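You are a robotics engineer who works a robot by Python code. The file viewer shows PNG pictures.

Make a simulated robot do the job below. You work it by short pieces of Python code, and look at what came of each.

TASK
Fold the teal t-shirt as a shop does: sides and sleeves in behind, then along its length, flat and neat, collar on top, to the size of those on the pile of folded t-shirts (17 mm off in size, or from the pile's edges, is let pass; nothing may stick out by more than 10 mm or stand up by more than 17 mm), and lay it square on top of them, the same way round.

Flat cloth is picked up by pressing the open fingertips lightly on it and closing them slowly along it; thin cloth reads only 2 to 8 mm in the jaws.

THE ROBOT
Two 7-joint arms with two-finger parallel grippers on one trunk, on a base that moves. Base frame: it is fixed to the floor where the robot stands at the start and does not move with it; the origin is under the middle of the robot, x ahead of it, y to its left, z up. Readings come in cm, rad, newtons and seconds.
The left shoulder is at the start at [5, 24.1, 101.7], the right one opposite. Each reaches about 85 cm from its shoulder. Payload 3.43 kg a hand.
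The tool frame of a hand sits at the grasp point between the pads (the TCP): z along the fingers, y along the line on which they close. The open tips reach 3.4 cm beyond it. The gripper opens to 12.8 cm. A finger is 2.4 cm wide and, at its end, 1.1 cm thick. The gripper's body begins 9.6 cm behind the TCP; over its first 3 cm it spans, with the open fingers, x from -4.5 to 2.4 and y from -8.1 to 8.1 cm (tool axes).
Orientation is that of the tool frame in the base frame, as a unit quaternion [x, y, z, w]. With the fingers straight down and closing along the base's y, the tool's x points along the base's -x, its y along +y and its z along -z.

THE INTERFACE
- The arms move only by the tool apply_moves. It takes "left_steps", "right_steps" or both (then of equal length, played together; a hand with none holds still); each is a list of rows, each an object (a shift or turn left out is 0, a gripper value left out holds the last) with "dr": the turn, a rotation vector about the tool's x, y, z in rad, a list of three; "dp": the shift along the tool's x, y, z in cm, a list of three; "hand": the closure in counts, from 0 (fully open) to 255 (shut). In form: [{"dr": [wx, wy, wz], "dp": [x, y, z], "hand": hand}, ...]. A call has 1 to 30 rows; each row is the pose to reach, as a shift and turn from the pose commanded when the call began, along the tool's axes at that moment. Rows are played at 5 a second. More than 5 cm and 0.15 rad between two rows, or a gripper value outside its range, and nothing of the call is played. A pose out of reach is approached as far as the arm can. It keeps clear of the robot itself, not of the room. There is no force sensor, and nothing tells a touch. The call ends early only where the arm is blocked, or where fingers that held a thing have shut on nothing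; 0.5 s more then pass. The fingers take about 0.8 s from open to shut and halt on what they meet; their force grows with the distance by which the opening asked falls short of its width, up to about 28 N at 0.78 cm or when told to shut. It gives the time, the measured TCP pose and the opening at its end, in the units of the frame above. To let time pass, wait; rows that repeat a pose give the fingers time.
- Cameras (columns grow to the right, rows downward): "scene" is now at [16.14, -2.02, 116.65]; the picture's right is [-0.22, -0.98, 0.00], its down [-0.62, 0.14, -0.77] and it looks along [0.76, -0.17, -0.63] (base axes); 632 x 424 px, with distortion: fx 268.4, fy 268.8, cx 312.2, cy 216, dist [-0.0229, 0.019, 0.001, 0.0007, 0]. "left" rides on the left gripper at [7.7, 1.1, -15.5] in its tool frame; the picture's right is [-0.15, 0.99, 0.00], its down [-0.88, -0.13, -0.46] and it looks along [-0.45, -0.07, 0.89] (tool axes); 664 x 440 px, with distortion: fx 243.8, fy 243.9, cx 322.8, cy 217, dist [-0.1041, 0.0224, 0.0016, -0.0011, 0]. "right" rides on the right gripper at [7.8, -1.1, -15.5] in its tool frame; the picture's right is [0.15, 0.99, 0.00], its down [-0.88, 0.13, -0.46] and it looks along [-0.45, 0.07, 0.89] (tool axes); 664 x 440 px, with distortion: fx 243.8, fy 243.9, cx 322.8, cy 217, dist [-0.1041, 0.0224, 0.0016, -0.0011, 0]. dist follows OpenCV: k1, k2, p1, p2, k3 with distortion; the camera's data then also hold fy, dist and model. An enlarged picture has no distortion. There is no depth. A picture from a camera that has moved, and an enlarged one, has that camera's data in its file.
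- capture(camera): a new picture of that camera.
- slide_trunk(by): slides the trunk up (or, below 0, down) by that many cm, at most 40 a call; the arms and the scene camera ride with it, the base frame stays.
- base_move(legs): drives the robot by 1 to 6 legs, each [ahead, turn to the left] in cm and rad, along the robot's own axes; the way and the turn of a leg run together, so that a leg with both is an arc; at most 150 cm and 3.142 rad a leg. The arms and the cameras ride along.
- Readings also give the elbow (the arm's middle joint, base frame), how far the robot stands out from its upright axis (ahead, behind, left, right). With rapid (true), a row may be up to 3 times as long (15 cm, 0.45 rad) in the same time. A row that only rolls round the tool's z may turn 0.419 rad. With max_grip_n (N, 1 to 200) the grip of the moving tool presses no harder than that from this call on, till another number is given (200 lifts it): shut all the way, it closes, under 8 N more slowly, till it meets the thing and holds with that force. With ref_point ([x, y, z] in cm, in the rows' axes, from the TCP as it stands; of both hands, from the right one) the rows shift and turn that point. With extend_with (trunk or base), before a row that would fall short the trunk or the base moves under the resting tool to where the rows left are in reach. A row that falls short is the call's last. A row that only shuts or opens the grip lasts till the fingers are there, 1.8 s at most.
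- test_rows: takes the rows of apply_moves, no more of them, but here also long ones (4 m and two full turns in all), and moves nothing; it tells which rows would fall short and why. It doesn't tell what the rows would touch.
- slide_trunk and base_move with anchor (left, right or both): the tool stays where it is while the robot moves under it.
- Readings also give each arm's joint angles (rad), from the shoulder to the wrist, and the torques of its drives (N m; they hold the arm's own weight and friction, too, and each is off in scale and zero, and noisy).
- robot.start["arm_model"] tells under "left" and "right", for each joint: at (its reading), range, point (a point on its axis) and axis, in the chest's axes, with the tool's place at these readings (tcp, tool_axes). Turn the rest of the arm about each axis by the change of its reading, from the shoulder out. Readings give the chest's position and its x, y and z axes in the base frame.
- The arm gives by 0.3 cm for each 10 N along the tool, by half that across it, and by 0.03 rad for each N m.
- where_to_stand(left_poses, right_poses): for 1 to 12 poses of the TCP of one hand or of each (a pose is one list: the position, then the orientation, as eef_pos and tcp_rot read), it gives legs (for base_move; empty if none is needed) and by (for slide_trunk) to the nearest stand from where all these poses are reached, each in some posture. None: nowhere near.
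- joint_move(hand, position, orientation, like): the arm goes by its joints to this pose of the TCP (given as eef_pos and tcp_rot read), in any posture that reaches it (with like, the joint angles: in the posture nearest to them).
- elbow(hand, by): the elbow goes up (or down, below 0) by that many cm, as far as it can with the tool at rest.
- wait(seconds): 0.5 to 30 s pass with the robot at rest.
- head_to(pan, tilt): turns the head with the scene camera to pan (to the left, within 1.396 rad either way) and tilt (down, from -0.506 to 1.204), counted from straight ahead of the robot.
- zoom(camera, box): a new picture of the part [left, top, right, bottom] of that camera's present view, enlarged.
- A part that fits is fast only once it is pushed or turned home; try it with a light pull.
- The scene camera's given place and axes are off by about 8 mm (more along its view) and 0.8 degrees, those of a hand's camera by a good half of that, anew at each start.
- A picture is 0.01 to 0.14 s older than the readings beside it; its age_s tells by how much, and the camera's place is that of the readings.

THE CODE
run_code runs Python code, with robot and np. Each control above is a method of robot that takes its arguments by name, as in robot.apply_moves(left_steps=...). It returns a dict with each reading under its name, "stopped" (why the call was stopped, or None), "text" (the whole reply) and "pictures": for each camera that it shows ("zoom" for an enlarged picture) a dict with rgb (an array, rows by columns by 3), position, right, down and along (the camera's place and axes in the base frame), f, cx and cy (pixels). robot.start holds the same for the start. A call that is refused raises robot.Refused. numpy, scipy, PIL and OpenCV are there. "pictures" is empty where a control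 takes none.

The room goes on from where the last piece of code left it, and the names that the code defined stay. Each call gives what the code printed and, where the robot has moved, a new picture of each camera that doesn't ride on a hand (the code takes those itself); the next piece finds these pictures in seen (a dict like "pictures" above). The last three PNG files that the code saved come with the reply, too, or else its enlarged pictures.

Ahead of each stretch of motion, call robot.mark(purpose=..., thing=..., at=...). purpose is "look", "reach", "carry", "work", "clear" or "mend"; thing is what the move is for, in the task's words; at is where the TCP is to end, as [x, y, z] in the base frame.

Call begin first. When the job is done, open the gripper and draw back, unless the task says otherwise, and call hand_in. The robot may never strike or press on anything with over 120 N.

Request:
begin()

```text
The code runs in /workdir/runs/start0.
t: 0.0
left_eef_pos: [28.41, 11.19, 109.04]
left_tcp_rot: [-0.002, 1.0, 0.0, -0.001]
left_width: 12.8
left_joint angles: [2.669, 0.546, -1.787, 1.806, -0.583, 1.738, -1.897]
left_joint torques: [6.73, -0.43, 3.7, -4.32, 0.0, 0.0, -0.02]
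left_elbow: [17.9, 38.6, 126.0]
right_eef_pos: [34.02, -15.17, 103.42]
right_tcp_rot: [0.0, 1.0, 0.001, 0.001]
right_width: 12.8
right_joint angles: [2.491, 0.665, -1.82, 1.868, -0.796, 1.698, -1.981]
right_joint torques: [8.47, -3.09, 4.44, -4.06, 0.0, 0.13, -0.02]
right_elbow: [20.9, -41.7, 121.8]
trunk travel left (down, up): [-18.8, 21.3]
robot x, y, heading: [-0.21, 0.07, -0.001]
stands out: [38.0, 28.0, 45.0, 48.0]
chest position: [0.0, 0.0, 101.72]
chest axes: [[1.0, 0.0, 0.0], [0.0, 1.0, 0.0], [0.0, 0.0, 1.0]]
head pan, tilt: [-0.218, 0.686]
at 0 s; pictures: scene
```

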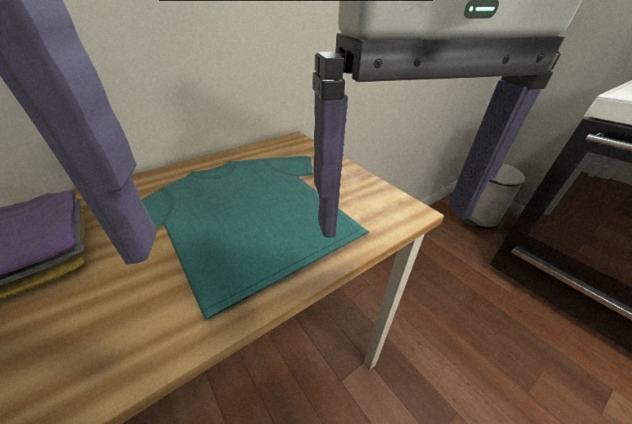

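```python
import pickle, cv2
from PIL import Image
print(robot.start.keys())
for k,v in robot.start.items():
    if k not in('pictures','text'): print(k,v)
def save(p,name):
    Image.fromarray(p['rgb']).save(name)
P={}
for c in ['scene','left','right']:
    r=robot.capture(camera=c)
    p=r['pictures'][c]; P[c]=p
    print({k:v for k,v in p.items() if k!='rgb'})
    save(p,c+'0.png')
```

```text
dict_keys(['stopped', 'text', 't', 'left_eef_pos', 'left_tcp_rot', 'left_width', 'left_joint angles', 'left_joint torques', 'left_elbow', 'right_eef_pos', 'right_tcp_rot', 'right_width', 'right_joint angles', 'right_joint torques', 'right_elbow', 'trunk travel left (down, up)', 'robot x, y, heading', 'stands out', 'chest position', 'chest axes', 'head pan, tilt', 'pictures', 'arm_model'])
stopped None
t 0.0
left_eef_pos [28.41, 11.19, 109.04]
left_tcp_rot [-0.002, 1.0, 0.0, -0.001]
left_width 12.8
left_joint angles [2.669, 0.546, -1.787, 1.806, -0.583, 1.738, -1.897]
left_joint torques [6.73, -0.43, 3.7, -4.32, 0.0, 0.0, -0.02]
left_elbow [17.9, 38.6, 126.0]
right_eef_pos [34.02, -15.17, 103.42]
right_tcp_rot [0.0, 1.0, 0.001, 0.001]
right_width 12.8
right_joint angles [2.491, 0.665, -1.82, 1.868, -0.796, 1.698, -1.981]
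right_joint torques [8.47, -3.09, 4.44, -4.06, 0.0, 0.13, -0.02]
right_elbow [20.9, -41.7, 121.8]
trunk travel left (down, up) [-18.8, 21.3]
robot x, y, heading [-0.21, 0.07, -0.001]
stands out [38.0, 28.0, 45.0, 48.0]
chest position [0.0, 0.0, 101.72]
chest axes [[1.0, 0.0, 0.0], [0.0, 1.0, 0.0], [0.0, 0.0, 1.0]]
head pan, tilt [-0.218, 0.686]
arm_model {'left': {'at': [2.66861, 0.54629, -1.78722, 1.80642, -0.58277, 1.73887, -1.89735], 'range': [[-1.15192, 2.96706], [-0.40143, 2.56563], [-2.56563, 2.56563], [0.03491, 2.51327], [-2.86234, 2.86234], [-2.00713, 2.00713], [-3.00197, 3.00197]], 'point': [[5.0, 17.68, 0.0], [5.0, 24.12, 0.0], [8.62, 28.95, 7.07], [17.91, 38.55, 24.29], [21.93, 30.22, 27.53], [28.46, 11.19, 30.93], [28.45, 11.19, 25.43]], 'axis': [[0.0, -1.0, 0.0], [-0.8902, 0.0, 0.4555], [-0.3892, -0.5195, -0.7607], [0.8186, 0.1835, -0.5442], [-0.3197, 0.9328, -0.1665], [0.9461, 0.3239, -0.0019], [0.002, -0.0001, 1.0]], 'slides': [False, False, False, False, False, False, False], 'tcp': [28.41, 11.19, 7.33], 'tool_axes': [[-1.0, -0.0034, 0.002], [-0.0034, 1.0, 0.0002], [-0.002, 0.0001, -1.0]]}, 'right': {'at': [2.49128, 0.66567, -1.82125, 1.86785, -0.79639, 1.69838, -1.98165], 'range': [[-1.15192, 2.96706], [-0.40143, 2.56563], [-2.56563, 2.56563], [0.03491, 2.51327], [-2.86234, 2.86234], [-2.00713, 2.00713], [-3.00197, 3.00197]], 'point': [[5.0, -17.67, 0.0], [5.0, -24.11, 0.0], [9.43, -29.86, 5.82], [20.88, -41.74, 20.06], [25.91, -33.74, 22.68], [33.98, -15.19, 25.31], [33.99, -15.19, 19.81]], 'axis': [[0.0, -1.0, 0.0], [0.7959, 0.0, -0.6054], [0.4761, -0.6176, 0.626], [-0.6784, 0.1949, 0.7083], [0.3956, 0.9094, 0.1287], [-0.917, 0.399, -0.0008], [0.0013, 0.001, -1.0]], 'slides': [False, False, False, False, False, False, False], 'tcp': [34.01, -15.17, 1.71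], 'tool_axes': [[-1.0, -0.0004, -0.0013], [-0.0004, 1.0, 0.001], [0.0013, 0.001, -1.0]]}}
{'position': array([ 16.14,  -2.02, 116.65]), 'right': array([-0.2166, -0.9763,  0.    ]), 'down': array([-0.6185,  0.1372, -0.7737]), 'along': array([ 0.7554, -0.1676, -0.6335]), 'f': 268.4, 'cx': 312.2, 'cy': 216.0, 'fy': 268.8, 'dist': array([-0.0229,  0.019 ,  0.001 ,  0.0007,  0.    ]), 'model': 'radial', 'age_s': 0.106}
{'position': array([ 20.74,  12.35, 124.69]), 'right': array([0.1437, 0.9896, 0.    ]), 'down': array([ 0.8821, -0.128 ,  0.4534]), 'along': array([ 0.4487, -0.0652, -0.8913]), 'f': 243.8, 'cx': 322.8, 'cy': 217.0, 'fy': 243.9, 'dist': array([-0.1041,  0.0224,  0.0016, -0.0011,  0.    ]), 'model': 'radial', 'age_s': 0.089}
{'position': array([ 26.34, -16.42, 118.9 ]), 'right': array([-0.1463,  0.9893,  0.0011]), 'down': array([0.8802, 0.1297, 0.4566]), 'along': array([ 0.4515,  0.0677, -0.8897]), 'f': 243.8, 'cx': 322.8, 'cy': 217.0, 'fy': 243.9, 'dist': array([-0.1041,  0.0224,  0.0016, -0.0011,  0.    ]), 'model': 'radial', 'age_s': 0.115}
at 0 s; pictures: scene0.png, left0.png, right0.png
```

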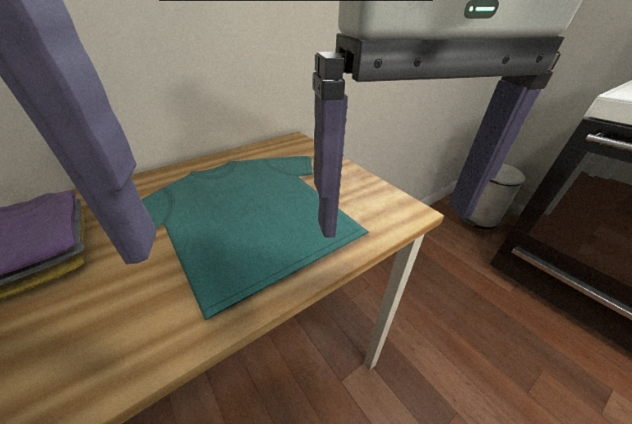

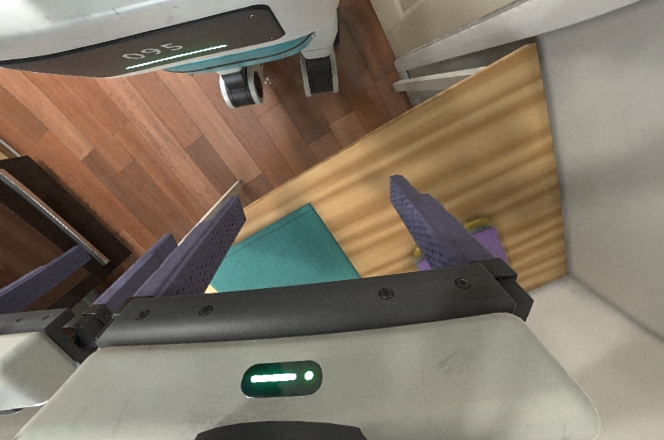

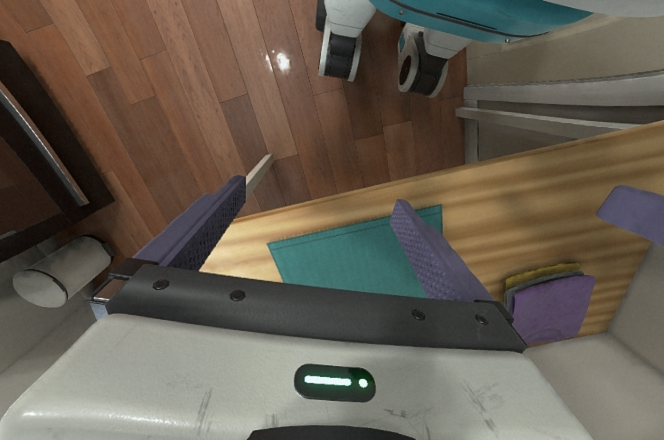

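```python
def ray(p,uv):
    uv=np.array(uv,float).reshape(-1,2)
    K=np.array([[p['f'],0,p['cx']],[0,p.get('fy',p['f']),p['cy']],[0,0,1]])
    d=np.array(p.get('dist',np.zeros(5)),float)
    n=cv2.undistortPointsIter(uv.reshape(-1,1,2),K,d,None,None,(cv2.TERM_CRITERIA_COUNT|cv2.TERM_CRITERIA_EPS,50,1e-9)).reshape(-1,2)
    return n[:,:1]*p['right']+n[:,1:]*p['down']+p['along']
def onz(p,uv,z):
    r=ray(p,uv); t=(z-p['position'][2])/r[:,2]
    return p['position']+r*t[:,None]
def proj(p,X):
    X=np.array(X,float).reshape(-1,3)-p['position']
    c=np.stack([X@p['right'],X@p['down'],X@p['along']],1)
    K=np.array([[p['f'],0,p['cx']],[0,p.get('fy',p['f']),p['cy']],[0,0,1]])
    d=np.array(p.get('dist',np.zeros(5)),float)
    u,_=cv2.projectPoints(c,np.zeros(3),np.zeros(3),K,d)
    return u.reshape(-1,2)
def tri(obs):
    A=np.zeros((3,3));b=np.zeros(3);L=[]
    for p,uv in obs:
        r=ray(p,uv)[0];r/=np.linalg.norm(r)
        M=np.eye(3)-np.outer(r,r);A+=M;b+=M@p['position'];L.append((M,p['position']))
    X=np.linalg.solve(A,b)
    return X,[round(float(np.linalg.norm(M@(X-o))),2) for M,o in L]
np.set_printoptions(precision=2,suppress=True)
print(tri([(P['scene'],(206,318)),(P['left'],(310,203)),(P['right'],(442,205))]))
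print(tri([(P['scene'],(368,232)),(P['right'],(267,243))]))
z1=robot.zoom(camera='scene',box=[120,120,390,330])['pictures']['zoom']; save(z1,'a.png')
z2=robot.zoom(camera='scene',box=[0,170,150,310])['pictures']['zoom']; save(z2,'b.png')
z3=robot.zoom(camera='right',box=[480,240,640,360])['pictures']['zoom']; save(z3,'c.png')
print(z1['rgb'].shape,{k:v for k,v in z1.items() if k!='rgb'})
```

```text
(array([39.88,  7.59, 80.47]), [1.03, 0.62, 0.69])
(array([ 56.03, -23.72,  76.14]), [0.24, 0.24])
(421, 632, 3) {'position': array([ 16.14,  -2.02, 116.65]), 'right': array([-0.22, -0.98,  0.  ]), 'down': array([-0.62,  0.14, -0.77]), 'along': array([ 0.76, -0.17, -0.63]), 'f': 535.1, 'cx': 431.4, 'cy': 193.1, 'age_s': 0.106}
at 0 s; pictures: a.png, b.png, c.png
```

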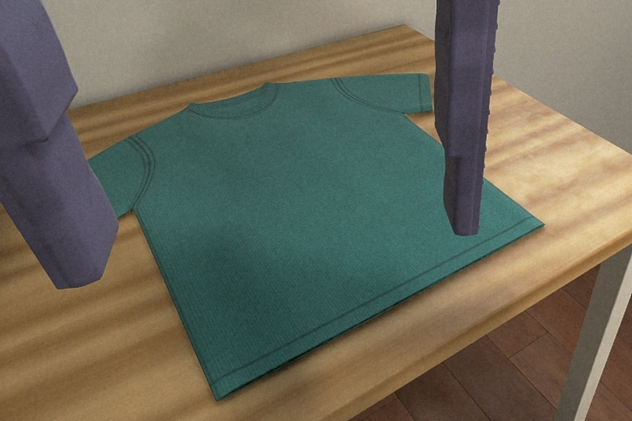

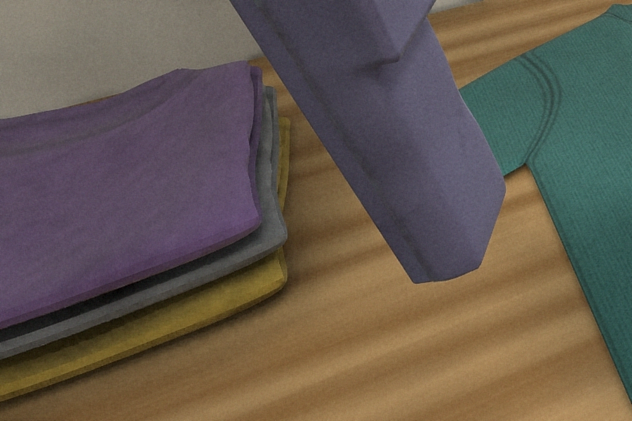

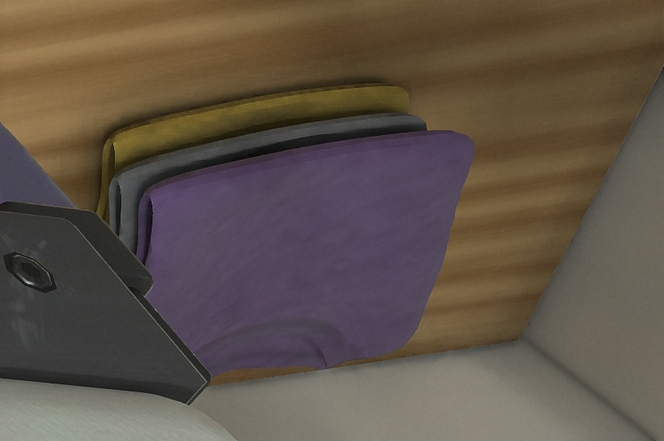

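```python
z1=robot.zoom(camera='scene',box=[170,145,260,205])['pictures']['zoom']; save(z1,'a.png')
z2=robot.zoom(camera='left',box=[200,170,380,300])['pictures']['zoom']; save(z2,'b.png')
z3=robot.zoom(camera='right',box=[240,150,480,310])['pictures']['zoom']; save(z3,'c.png')
print(tri([(P['scene'],(206,318)),(P['right'],(442,205))]))
print(tri([(P['scene'],(206,318)),(P['left'],(310,203))]))
print(tri([(P['right'],(442,205)),(P['left'],(310,203))]))
```

```text
(array([41.89,  9.52, 76.84]), [0.24, 0.24])
(array([37.91,  7.58, 83.73]), [0.27, 0.27])
(array([40.02,  7.05, 80.34]), [0.37, 0.37])
at 0 s; pictures: a.png, b.png, c.png
```

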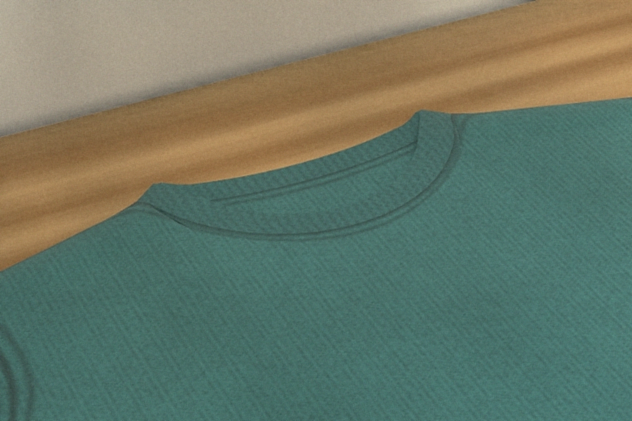

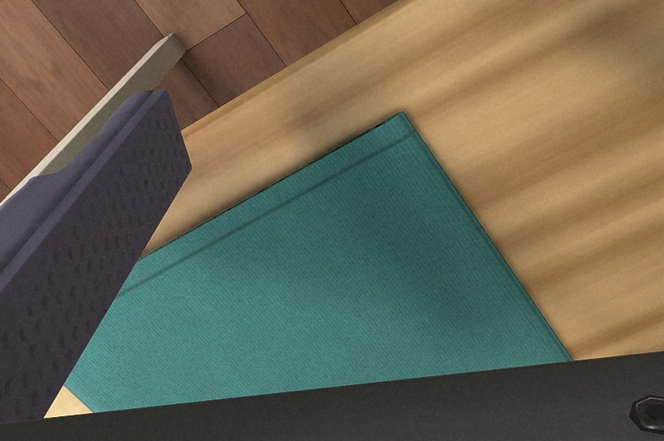

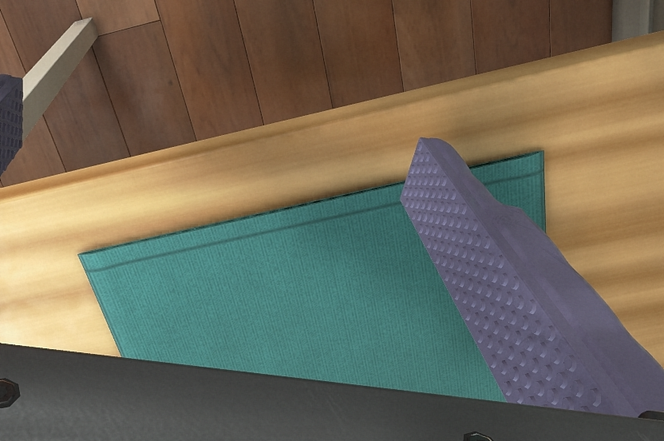

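```python
def topview(p,z,xr,yr,s=8,T=None,grid=10):
    # image: up=+x, left=+y (in frame T if given: T=(origin2, angle))
    xs=np.arange(xr[1],xr[0],-1/s); ys=np.arange(yr[1],yr[0],-1/s)
    X,Y=np.meshgrid(xs,ys,indexing='ij')
    if T is not None:
        o,a=T; X,Y=o[0]+np.cos(a)*X-np.sin(a)*Y, o[1]+np.sin(a)*X+np.cos(a)*Y
    W=np.stack([X,Y,np.full_like(X,z)],-1).reshape(-1,3)-p['position']
    c=np.stack([W@p['right'],W@p['down'],W@p['along']],1)
    x=c[:,0]/c[:,2];y=c[:,1]/c[:,2]
    k1,k2,p1,p2,k3=p.get('dist',np.zeros(5))
    r2=x*x+y*y;k=1+k1*r2+k2*r2*r2
    u=(x*k+2*p1*x*y+p2*(r2+2*x*x))*p['f']+p['cx']; v=(y*k+p1*(r2+2*y*y)+2*p2*x*y)*p.get('fy',p['f'])+p['cy']
    bad=(c[:,2]<=0)|(r2>4); u[bad]=-9;v[bad]=-9
    im=cv2.remap(p['rgb'],u.reshape(X.shape).astype(np.float32),v.reshape(X.shape).astype(np.float32),cv2.INTER_CUBIC)
    im=np.ascontiguousarray(im)
    if grid:
        ov=im.copy()
        for gx in np.arange(np.ceil(xr[0]/grid)*grid,xr[1],grid):
            r=int(round((xr[1]-gx)*s)); cv2.line(ov,(0,r),(im.shape[1],r),(255,255,255),1); cv2.putText(im,'%g'%gx,(2,r-2),0,0.4,(255,255,0),1);cv2.putText(ov,'%g'%gx,(2,r-2),0,0.4,(255,255,0),1)
        for gy in np.arange(np.ceil(yr[0]/grid)*grid,yr[1],grid):
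            r=int(round((yr[1]-gy)*s)); cv2.line(ov,(r,0),(r,im.shape[0]),(255,255,255),1); cv2.putText(im,'%g'%gy,(r+2,12),0,0.4,(255,255,0),1);cv2.putText(ov,'%g'%gy,(r+2,12),0,0.4,(255,255,0),1)
        im=cv2.addWeighted(im,0.7,ov,0.3,0)
    return im
def sv(im,n): Image.fromarray(im).save(n)
sv(topview(P['scene'],76.5,(0,120),(-60,100),6),'a.png')
sv(topview(P['right'],76.5,(0,120),(-60,100),6),'b.png')
sv(topview(P['left'],76.5,(0,120),(-60,100),6),'c.png')
```

```text
at 0 s; pictures: a.png, b.png, c.png
```

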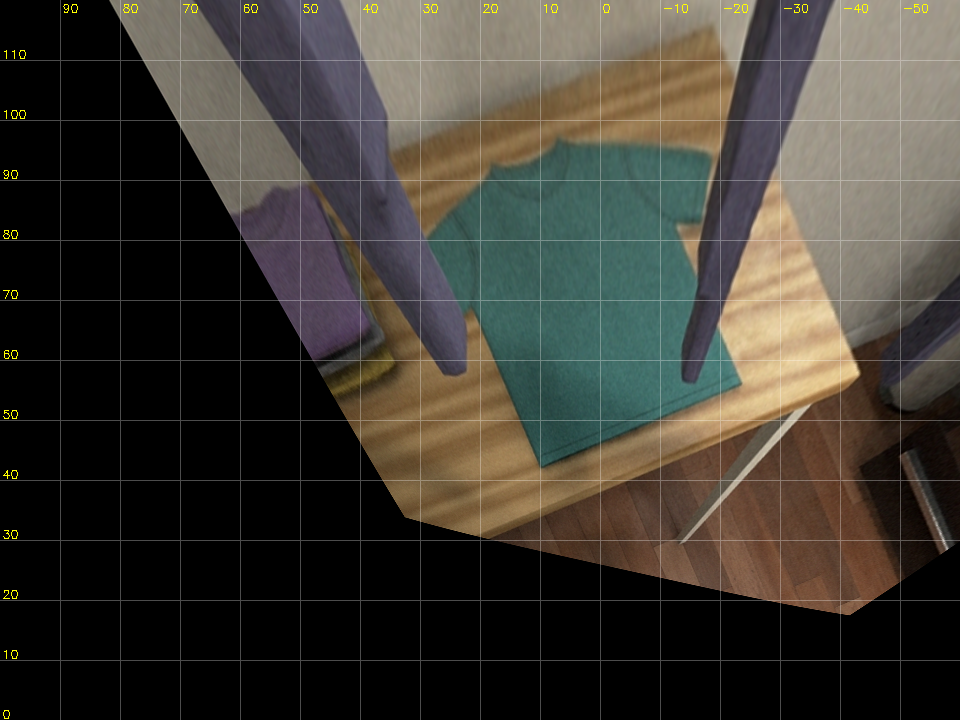

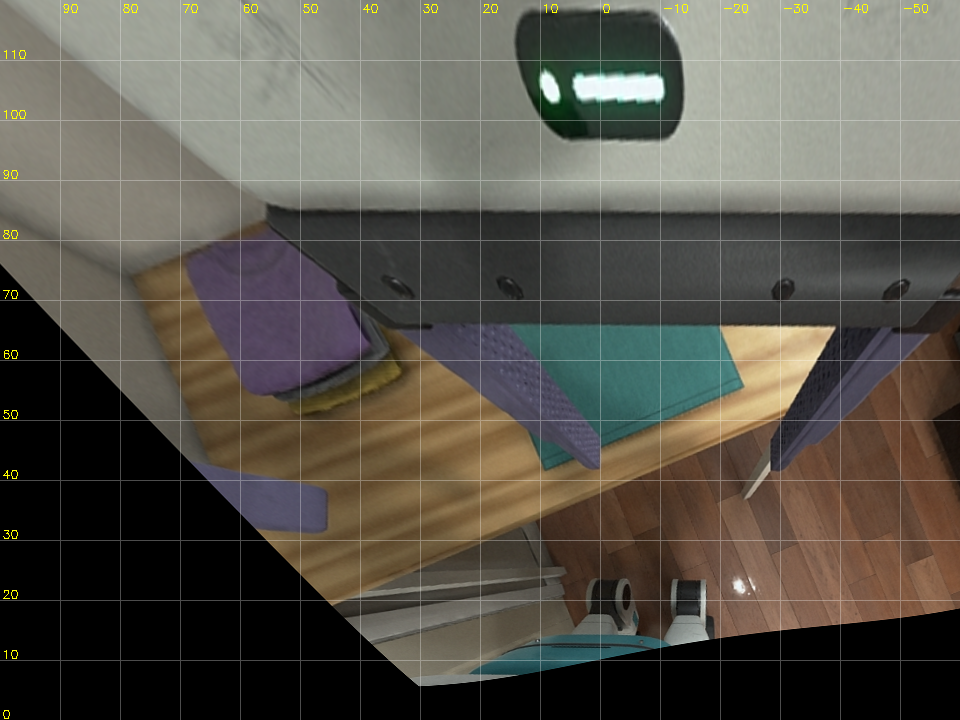

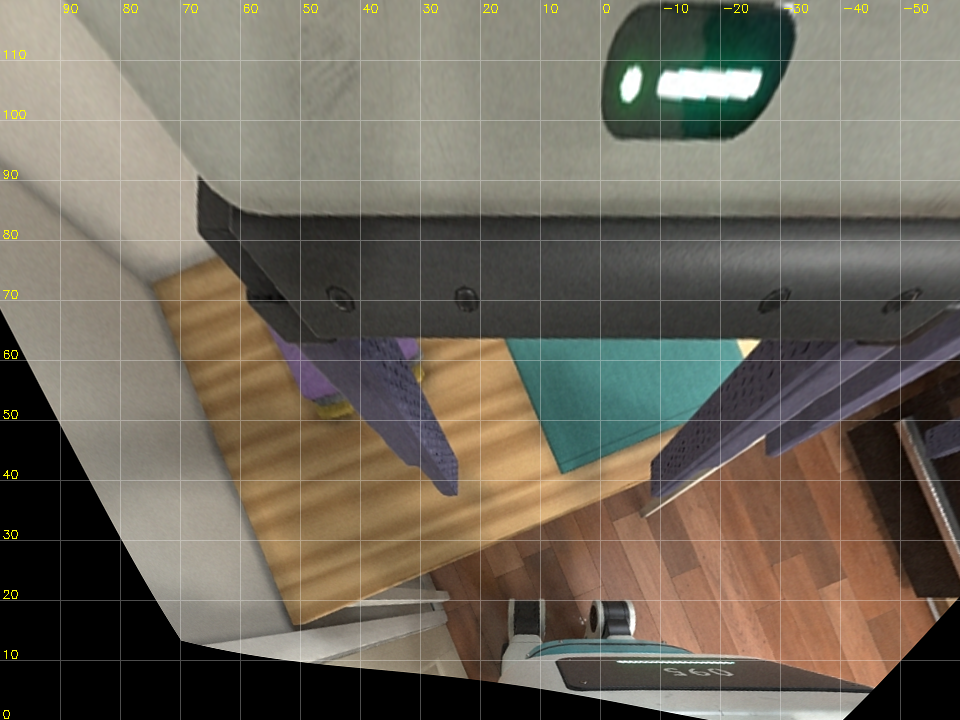

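```python
def big(p,box,s,name=None):
    l,t,r,b=box
    im=cv2.resize(p['rgb'][t:b,l:r],None,fx=s,fy=s,interpolation=cv2.INTER_CUBIC)
    if name: sv(im,name)
    return im
big(P['left'],(0,0,664,440),2,'a.png');big(P['right'],(0,0,664,440),2,'b.png');big(P['scene'],(0,0,632,424),2,'c.png')
import inspect
print([m for m in dir(robot) if not m.startswith('_')])
print(robot.start['text'])
```

```text
['Refused', 'start']
t: 0.0
left_eef_pos: [28.41, 11.19, 109.04]
left_tcp_rot: [-0.002, 1.0, 0.0, -0.001]
left_width: 12.8
left_joint angles: [2.669, 0.546, -1.787, 1.806, -0.583, 1.738, -1.897]
left_joint torques: [6.73, -0.43, 3.7, -4.32, 0.0, 0.0, -0.02]
left_elbow: [17.9, 38.6, 126.0]
right_eef_pos: [34.02, -15.17, 103.42]
right_tcp_rot: [0.0, 1.0, 0.001, 0.001]
right_width: 12.8
right_joint angles: [2.491, 0.665, -1.82, 1.868, -0.796, 1.698, -1.981]
right_joint torques: [8.47, -3.09, 4.44, -4.06, 0.0, 0.13, -0.02]
right_elbow: [20.9, -41.7, 121.8]
trunk travel left (down, up): [-18.8, 21.3]
robot x, y, heading: [-0.21, 0.07, -0.001]
stands out: [38.0, 28.0, 45.0, 48.0]
chest position: [0.0, 0.0, 101.72]
chest axes: [[1.0, 0.0, 0.0], [0.0, 1.0, 0.0], [0.0, 0.0, 1.0]]
head pan, tilt: [-0.218, 0.686]
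at 0 s; pictures: a.png, b.png, c.png
```

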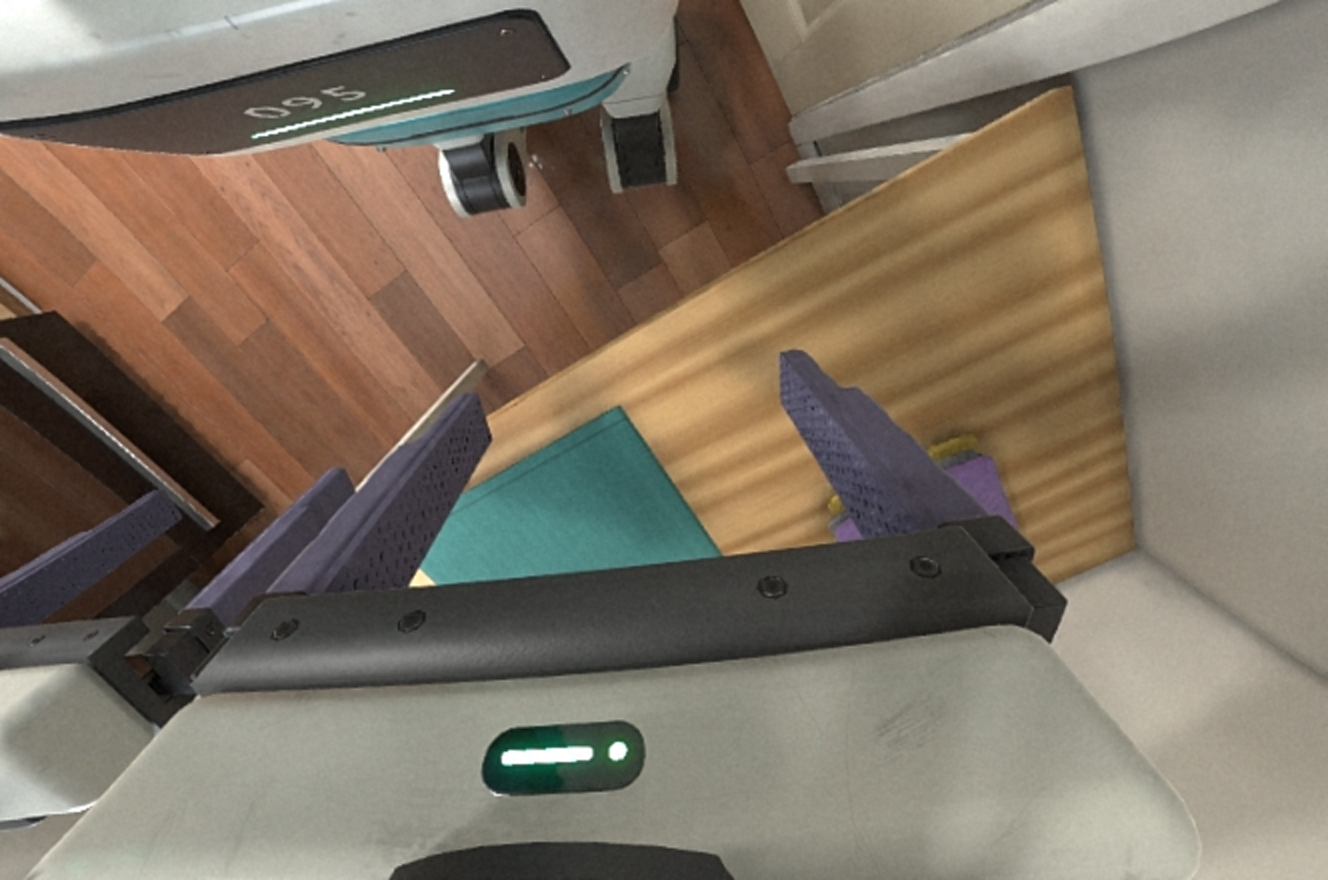

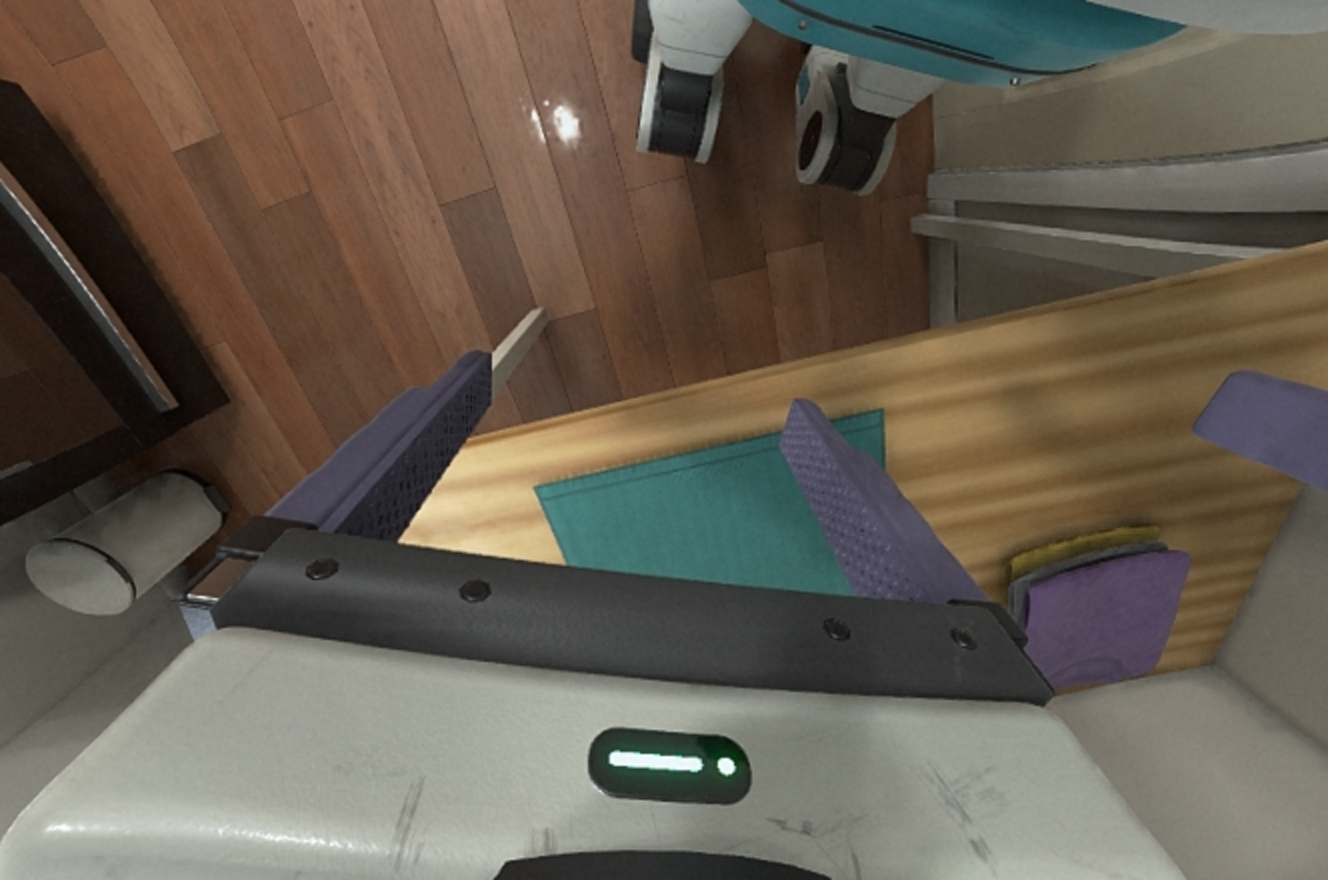

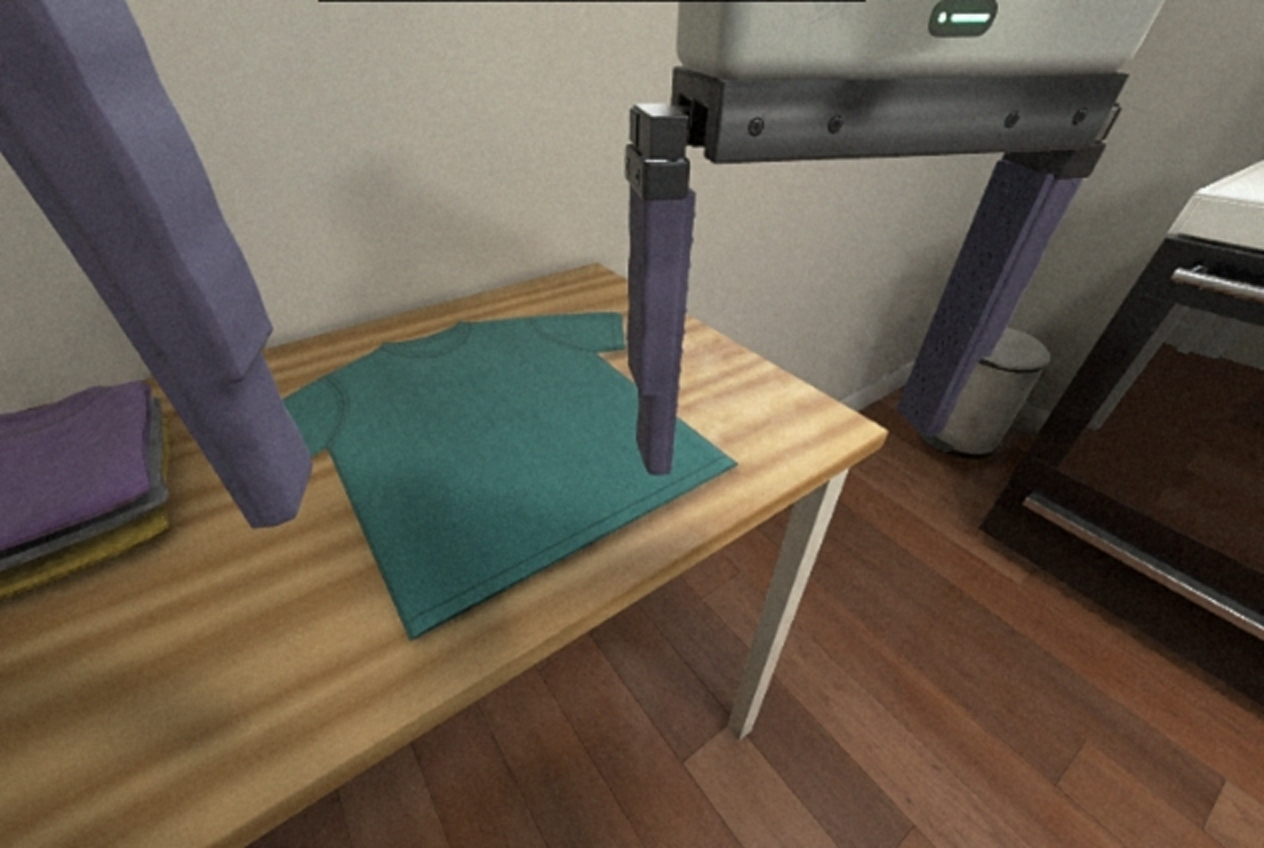

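```python
from scipy.optimize import least_squares
from scipy.spatial.transform import Rotation as Rot
def corr(p,e):
    q=dict(p); Rm=np.stack([p['right'],p['down'],p['along']],1)
    U,_,Vt=np.linalg.svd(Rm);Rm=U@Vt
    q['position']=p['position']+Rm@e[:3]
    R2=Rm@Rot.from_rotvec(e[3:]).as_matrix()
    q['right'],q['down'],q['along']=R2.T
    return q
h=lambda a:((a[0]+.5)/2-.5,(a[1]+.5)/2-.5)
obs={'hemL':dict(left=(620,406),right=(884,409),scene=(413,638)),
'hemR':dict(right=(534,487),scene=(738,463)),
'tFL':dict(left=(1136,548),right=(1215,665)),
'legR':dict(left=(480,362),right=(540,310),scene=(740,738)),
'legL':dict(left=(790,175),right=(913,225)),
'door':dict(left=(788,122),right=(927,178)),
'ovh':dict(left=(213,525),right=(170,408),scene=(1030,498)),
'ovc':dict(left=(263,508),right=(230,402),scene=(980,527)),
'screw':dict(left=(570,112),right=(1015,81)),
'wheelR':dict(left=(492,210),right=(675,157)),
'wheelL':dict(left=(645,188),right=(832,188)),
}
names=list(obs);cams=['scene','left','right']
X0=np.array([tri([(P[c],h(u)) for c,u in obs[n].items()])[0] for n in names])
for n,x in zip(names,X0):print(n,x,tri([(P[c],h(u)) for c,u in obs[n].items()])[1])
sig=np.array([[.6]*3+[.01]*3,[.35]*3+[.006]*3,[.35]*3+[.006]*3])
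def res(x):
    E=x[:18].reshape(3,6);X=x[18:].reshape(-1,3);r=[(E/sig).ravel()]
    C={c:corr(P[c],E[i]) for i,c in enumerate(cams)}
    for n,Xi in zip(names,X):
        for c,u in obs[n].items(): r.append((proj(C[c],Xi)[0]-h(u))/(1.0 if n[:3] not in('whe','scr') else 10))
        if n in('legR','legL','door'): r.append([Xi[2]/0.5])
    r.append([(X[0,2]-X[1,2])/.1,(X[0,2]-X[2,2]-.3)/.2])
    return np.concatenate(r)
s=least_squares(res,np.r_[np.zeros(18),X0.ravel()],loss='soft_l1')
print(s.cost);print(s.x[:18].reshape(3,6)*[1,1,1,57.3,57.3,57.3])
for n,x in zip(names,s.x[18:].reshape(-1,3)):print(n,x)
```

```text
hemL [39.81  7.55 80.4 ] [0.61, 0.68, 1.04]
hemR [ 55.73 -23.69  76.66] [0.22, 0.22]
tFL [69.95 71.35 79.62] [0.44, 0.44]
legR [ 55.9  -37.21  -1.19] [1.26, 1.39, 2.33]
legL [21.94 46.29  0.31] [0.86, 0.86]
door [10.99 46.69 -0.91] [1.26, 1.26]
ovh [  83.64 -120.15   22.11] [0.98, 1.08, 1.51]
ovc [  89.04 -118.64    6.04] [1.08, 1.18, 1.94]
screw [14.34  7.47 81.25] [0.41, 0.41]
wheelR [ 20.14 -12.92  38.71] [0.85, 0.85]
wheelL [20.45 12.39 35.97] [0.56, 0.56]
5.128237080816195
[[ 0.77 -0.01  0.44  0.34  0.52 -0.32]
 [ 0.12  0.04  0.01 -0.21  0.09  0.11]
 [ 0.09 -0.06 -0.11  0.43  0.21 -0.04]]
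hemL [39.76  7.17 80.48]
hemR [ 52.41 -22.92  80.48]
tFL [69.27 70.76 80.19]
legR [ 55.49 -37.38  -0.02]
legL [21.63 46.75  0.05]
door [10.78 46.7  -0.02]
ovh [  81.74 -117.17   25.24]
ovc [  87.36 -116.43    8.97]
screw [14.24  7.62 81.42]
wheelR [ 19.99 -12.66  38.91]
wheelL [20.25 12.57 36.51]
at 0 s; pictures: none, as the robot has not moved
```

```python
E={c:s.x[6*i:6*i+6].copy() for i,c in enumerate(cams)}
C={c:corr(P[c],E[c]) for c in cams}
a=onz(C['scene'],[h((250,835)),h((887,432)),h((598,264)),h((268,348))],80.1);print(a)
b=onz(C['left'],[h((1072,86)),h((1136,548)),h((495,412))],80.1);print(b)
d=a[1]-b[0];TA=np.arctan2(d[0],-d[1]);print(np.degrees(TA))
T=((0,0),TA)
for c,n in zip(cams,'abc'): sv(topview(C[c],80.3,(0,100),(-65,50),9,T),n+'.png')
```

```text
[[ 29.71  15.14  80.1 ]
 [ 54.16 -41.01  80.1 ]
 [106.93 -18.8   80.1 ]
 [ 87.31  29.45  80.1 ]]
[[16.62 48.64 80.1 ]
 [69.41 70.88 80.1 ]
 [38.69 -5.51 80.1 ]]
22.722822518082612
at 0 s; pictures: a.png, b.png, c.png
```

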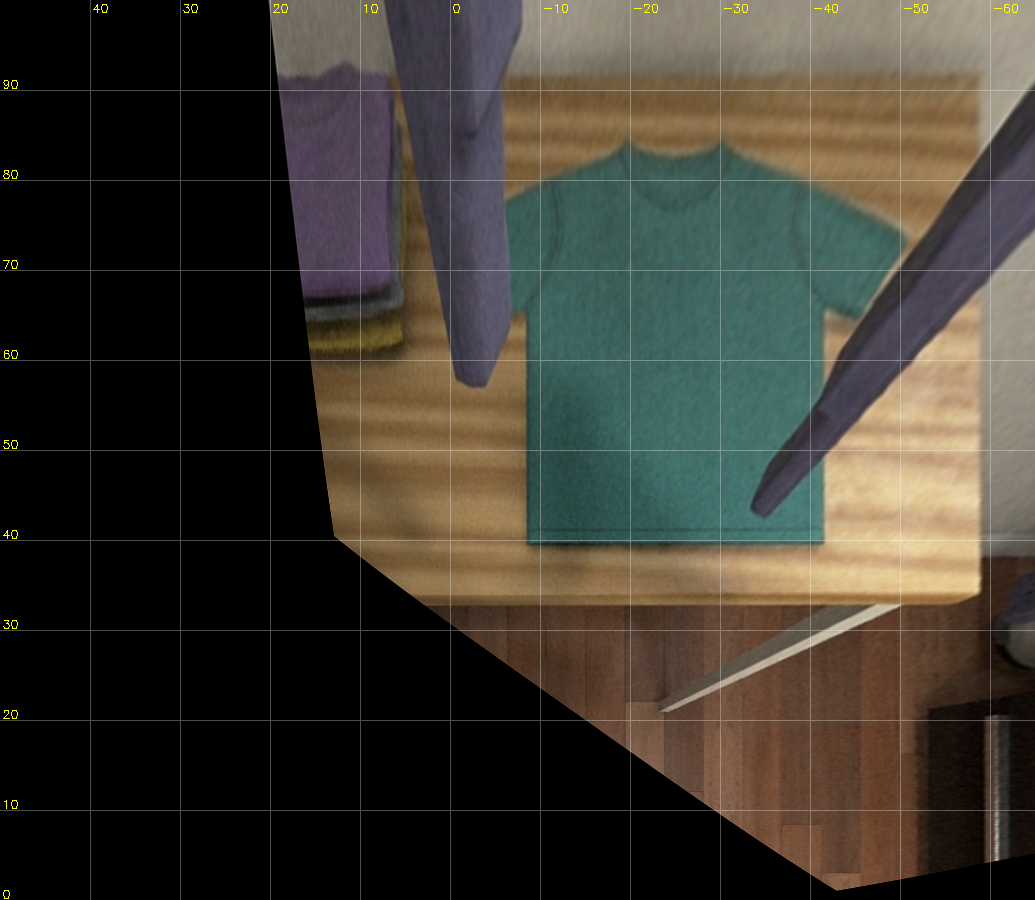

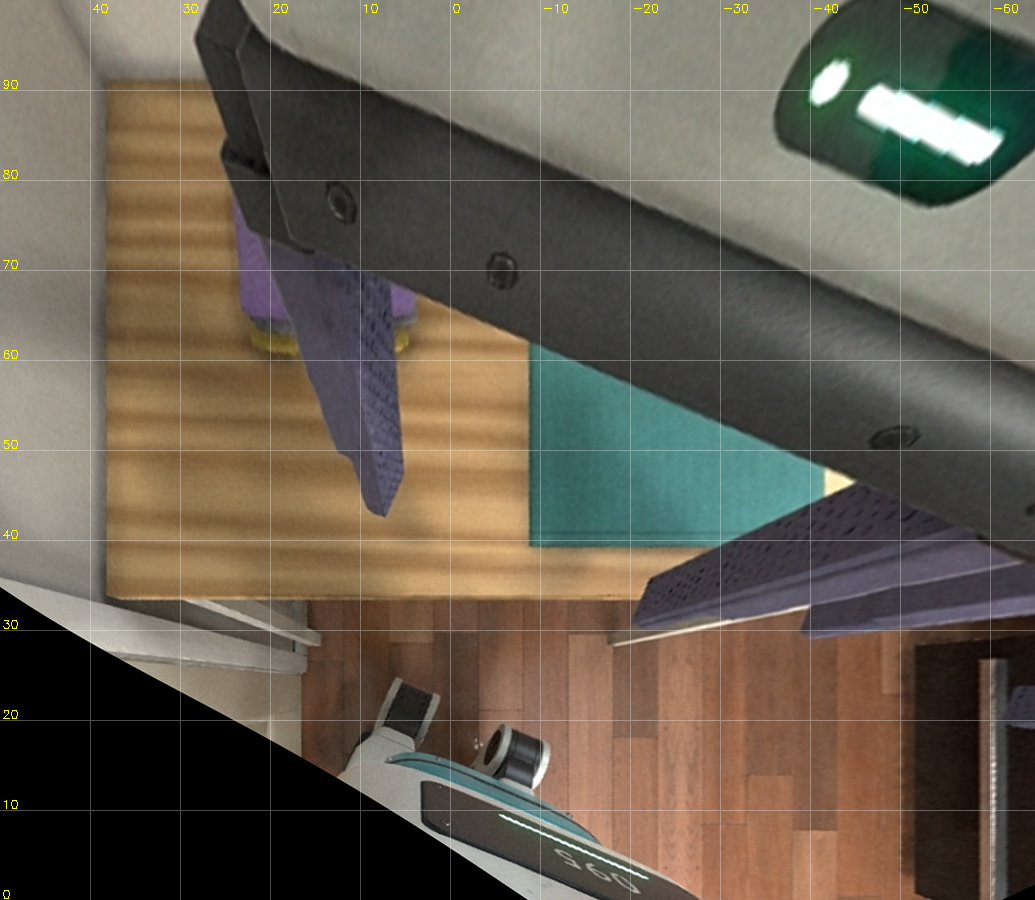

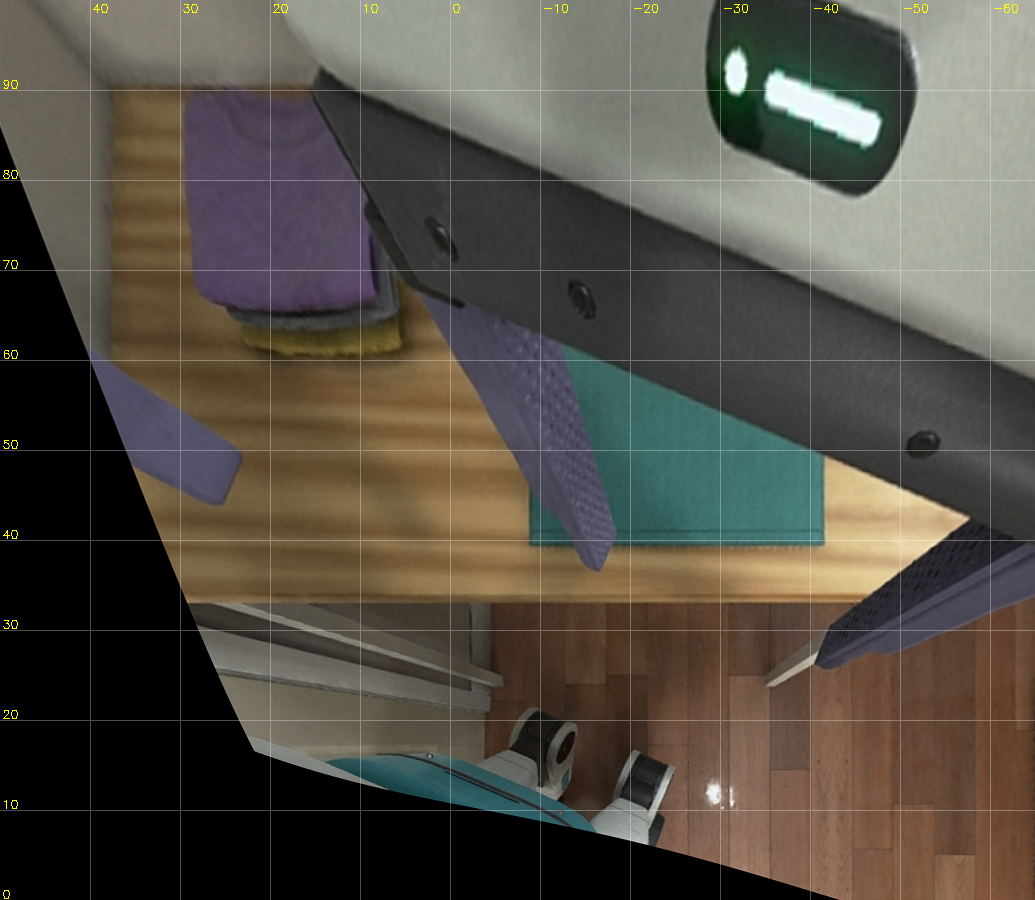

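```python
AM=robot.start['arm_model']
def fk(side,q):
    m=AM[side];Rm=np.eye(3);t=np.zeros(3);pts=[]
    for i in range(7):
        a=np.array(m['axis'][i]);a=a/np.linalg.norm(a);p=np.array(m['point'][i])
        pts.append(Rm@p+t)
        Ri=Rot.from_rotvec(a*(q[i]-m['at'][i])).as_matrix()
        t=Rm@(p-Ri@p)+t;Rm=Rm@Ri
    return Rm@np.array(m['tcp'])+t,Rm@np.array(m['tool_axes']).T,np.array(pts)
def Rz(a):return Rot.from_euler('z',a).as_matrix()
R0=np.diag([-1.,1,-1])
def ori(yaw,tilt=0,tdir=0):
    # table frame; yaw deg about z from default; fingers tilted by tilt deg toward direction tdir deg
    ax=Rz(np.radians(tdir))@np.array([0,-1.,0])
    return Rot.from_rotvec(ax*np.radians(tilt)).as_matrix()@Rz(np.radians(yaw))@R0
def ik(side,p,Rm,q0):
    rg=np.array(AM[side]['range'])
    def f(q):
        a,b,_=fk(side,q)
        return np.r_[a-p,20*Rot.from_matrix(b@Rm.T).as_rotvec(),0.05*(q-q0)]
    s=least_squares(f,np.clip(q0,rg[:,0]+.03,rg[:,1]-.03),bounds=(rg[:,0]+.02,rg[:,1]-.02))
    return s.x,np.linalg.norm(s.fun[:6])
def tipin(stand,tip,Rm):
    u,v,hd,z=stand;Rr=Rz(-np.radians(hd))
    return Rr@(np.array(tip)-3.4*Rm[:,2]-[u,v,z]),Rr@Rm
def chk(side,seq):
    q=np.array(AM[side]['at'])
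    for nm,st,tip,Rm in seq:
        p,Rr=tipin(st,tip,Rm);q,e=ik(side,p,Rr,q);pts=fk(side,q)[2]
        print(side[0],nm,'err %.2f'%e,q,'elb',pts[3],'wr',pts[5])
A=(14,-20,-28,110);B=(14,-20,0,110);Cc=(14,-20,28,110)
chk('left',[('g',A,(79.8,-34,80),ori(0,8)),('lift',A,(62,-15,118),ori(45,30,-45)),('td',B,(84,-6,116),ori(90,40)),('lay',B,(43,-6,81),ori(90,5)),('g2',B,(75,-17,80),ori(90)),('f2',B,(47,-17,81),ori(90)),
 ('h0',B,(58,-44,80),ori(180)),('h1',B,(58,-4,82),ori(180)),('c0',B,(58,-24,80),ori(180)),('c1',Cc,(86,20,108),ori(270,50)),('c2',Cc,(62,20,86),ori(270,50))])
chk('right',[('g',A,(41,-34,80),ori(0)),('lift',A,(40,-42,118),ori(45,10,-45)),('td',B,(84,-44,116),ori(90,40)),('lay',B,(43,-44,81),ori(90,5)),('g2',B,(68,-44,80),ori(90)),('f2',B,(54,-44,81),ori(90)),
 ('h0',B,(45,-44,80),ori(0)),('h1',B,(45,-4,82),ori(0)),('c0',B,(45,-24,80),ori(0)),('c1',Cc,(86,8,108),ori(90,50)),('c2',Cc,(62,8,86),ori(90,50))])
z1=robot.zoom(camera='scene',box=[190,270,280,330])['pictures']['zoom']; save(z1,'a.png')
z1=robot.zoom(camera='scene',box=[0,230,105,300])['pictures']['zoom']; save(z1,'b.png')
```

```text
l g err 0.00 [ 1.78  0.21 -2.25  0.88 -1.1   1.17 -2.11] elb [35.23 29.03  5.19] wr [61.35 16.77 -3.26]
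l lift err 0.00 [ 2.82  1.07 -1.94  1.89 -1.05  1.65 -1.03] elb [10.85 50.47 15.37] wr [27.12 30.9  31.38]
l td err 0.00 [ 2.3   0.26 -2.03  0.99 -1.29  1.21 -0.89] elb [28.38 30.25 19.51] wr [52.64 14.   26.68]
l lay err 0.00 [ 2.16  0.56 -2.24  2.47 -1.58  1.01  0.19] elb [28.16 39.31 14.06] wr [26.64 14.   -2.1 ]
l g2 err 0.00 [ 1.62 -0.12 -1.94  0.53 -1.22  1.43 -0.96] elb [35.57 18.62  0.67] wr [60.99  3.   -3.  ]
l f2 err 0.00 [ 1.87  0.29 -1.92  2.05 -1.43  1.22  0.11] elb [34.11 31.3   8.12] wr [33.  3. -2.]
l h0 err 4.14 [ 1.48 -0.38 -1.57  0.95 -1.67  1.39  1.33] elb [32.92 10.72 -2.42] wr [ 42.05 -17.91  -3.22]
l h1 err 0.00 [ 1.56  0.7  -1.59  1.85 -1.59  1.55  1.15] elb [29.98 42.59 -0.34] wr [44. 16. -1.]
l c0 err 0.00 [ 1.52  0.09 -1.6   1.46 -1.62  1.53  1.37] elb [36.01 24.95 -1.63] wr [44. -4. -3.]
l c1 err 0.91 [ 1.81 -0.15 -1.42  0.13 -1.47  0.93  1.33] elb [34.45 17.64  7.44] wr [62.96 11.36 14.65]
l c2 err 0.00 [ 1.21  0.88 -1.34  1.91 -2.32  0.87  2.27] elb [25.11 46.72 -7.06] wr [42.9  22.49 -6.64]
r g err 0.00 [ 1.94  0.13 -1.98  2.04 -1.38  1.1  -1.85] elb [ 34.2  -26.34  10.37] wr [30.41  0.32 -3.  ]
r lift err 0.26 [ 2.37  0.35 -1.35  1.59 -0.93  1.99 -2.98] elb [ 25.36 -32.95  21.74] wr [28.6  -5.9  34.47]
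r td err 10.65 [ 2.6   0.46 -2.55  1.72 -2.    0.67 -2.98] elb [ 20.98 -36.85  23.4 ] wr [ 44.91 -20.65  15.1 ]
r lay err 4.08 [ 2.31  0.63 -2.55  2.49 -1.67  0.96 -2.98] elb [ 25.01 -41.59  16.11] wr [ 27.39 -19.21  -3.83]
r g2 err 10.51 [ 2.13  0.5  -2.55  1.95 -1.87  0.79 -2.98] elb [ 29.43 -38.05  13.19] wr [ 41.49 -19.49  -7.16]
r f2 err 6.91 [ 2.27  0.61 -2.55  2.32 -1.77  0.92 -2.98] elb [ 25.95 -41.03  15.51] wr [ 32.35 -19.41  -4.39]
r h0 err 0.00 [ 2.32  0.9  -2.55  2.39 -1.5   1.03 -1.9 ] elb [ 20.89 -47.75  12.42] wr [ 31. -24.  -3.]
r h1 err 0.00 [ 2.01 -0.36 -1.96  1.48 -1.06  1.12 -1.51] elb [ 31.01 -11.43  11.31] wr [31. 16. -1.]
r c0 err 0.00 [ 2.13  0.17 -2.18  2.13 -1.28  0.89 -1.46] elb [ 31.72 -27.74  15.44] wr [31. -4. -3.]
r c1 err 4.88 [ 2.22 -0.15 -2.47  1.01 -1.57  1.01 -2.98] elb [ 30.29 -18.19  17.05] wr [53.77 -0.46 10.84]
r c2 err 0.00 [ 2.04 -0.38 -2.28  1.42 -1.7   1.32 -2.44] elb [ 30.79 -11.16  11.52] wr [37.26 11.9  -6.65]
at 0 s; pictures: a.png, b.png
```

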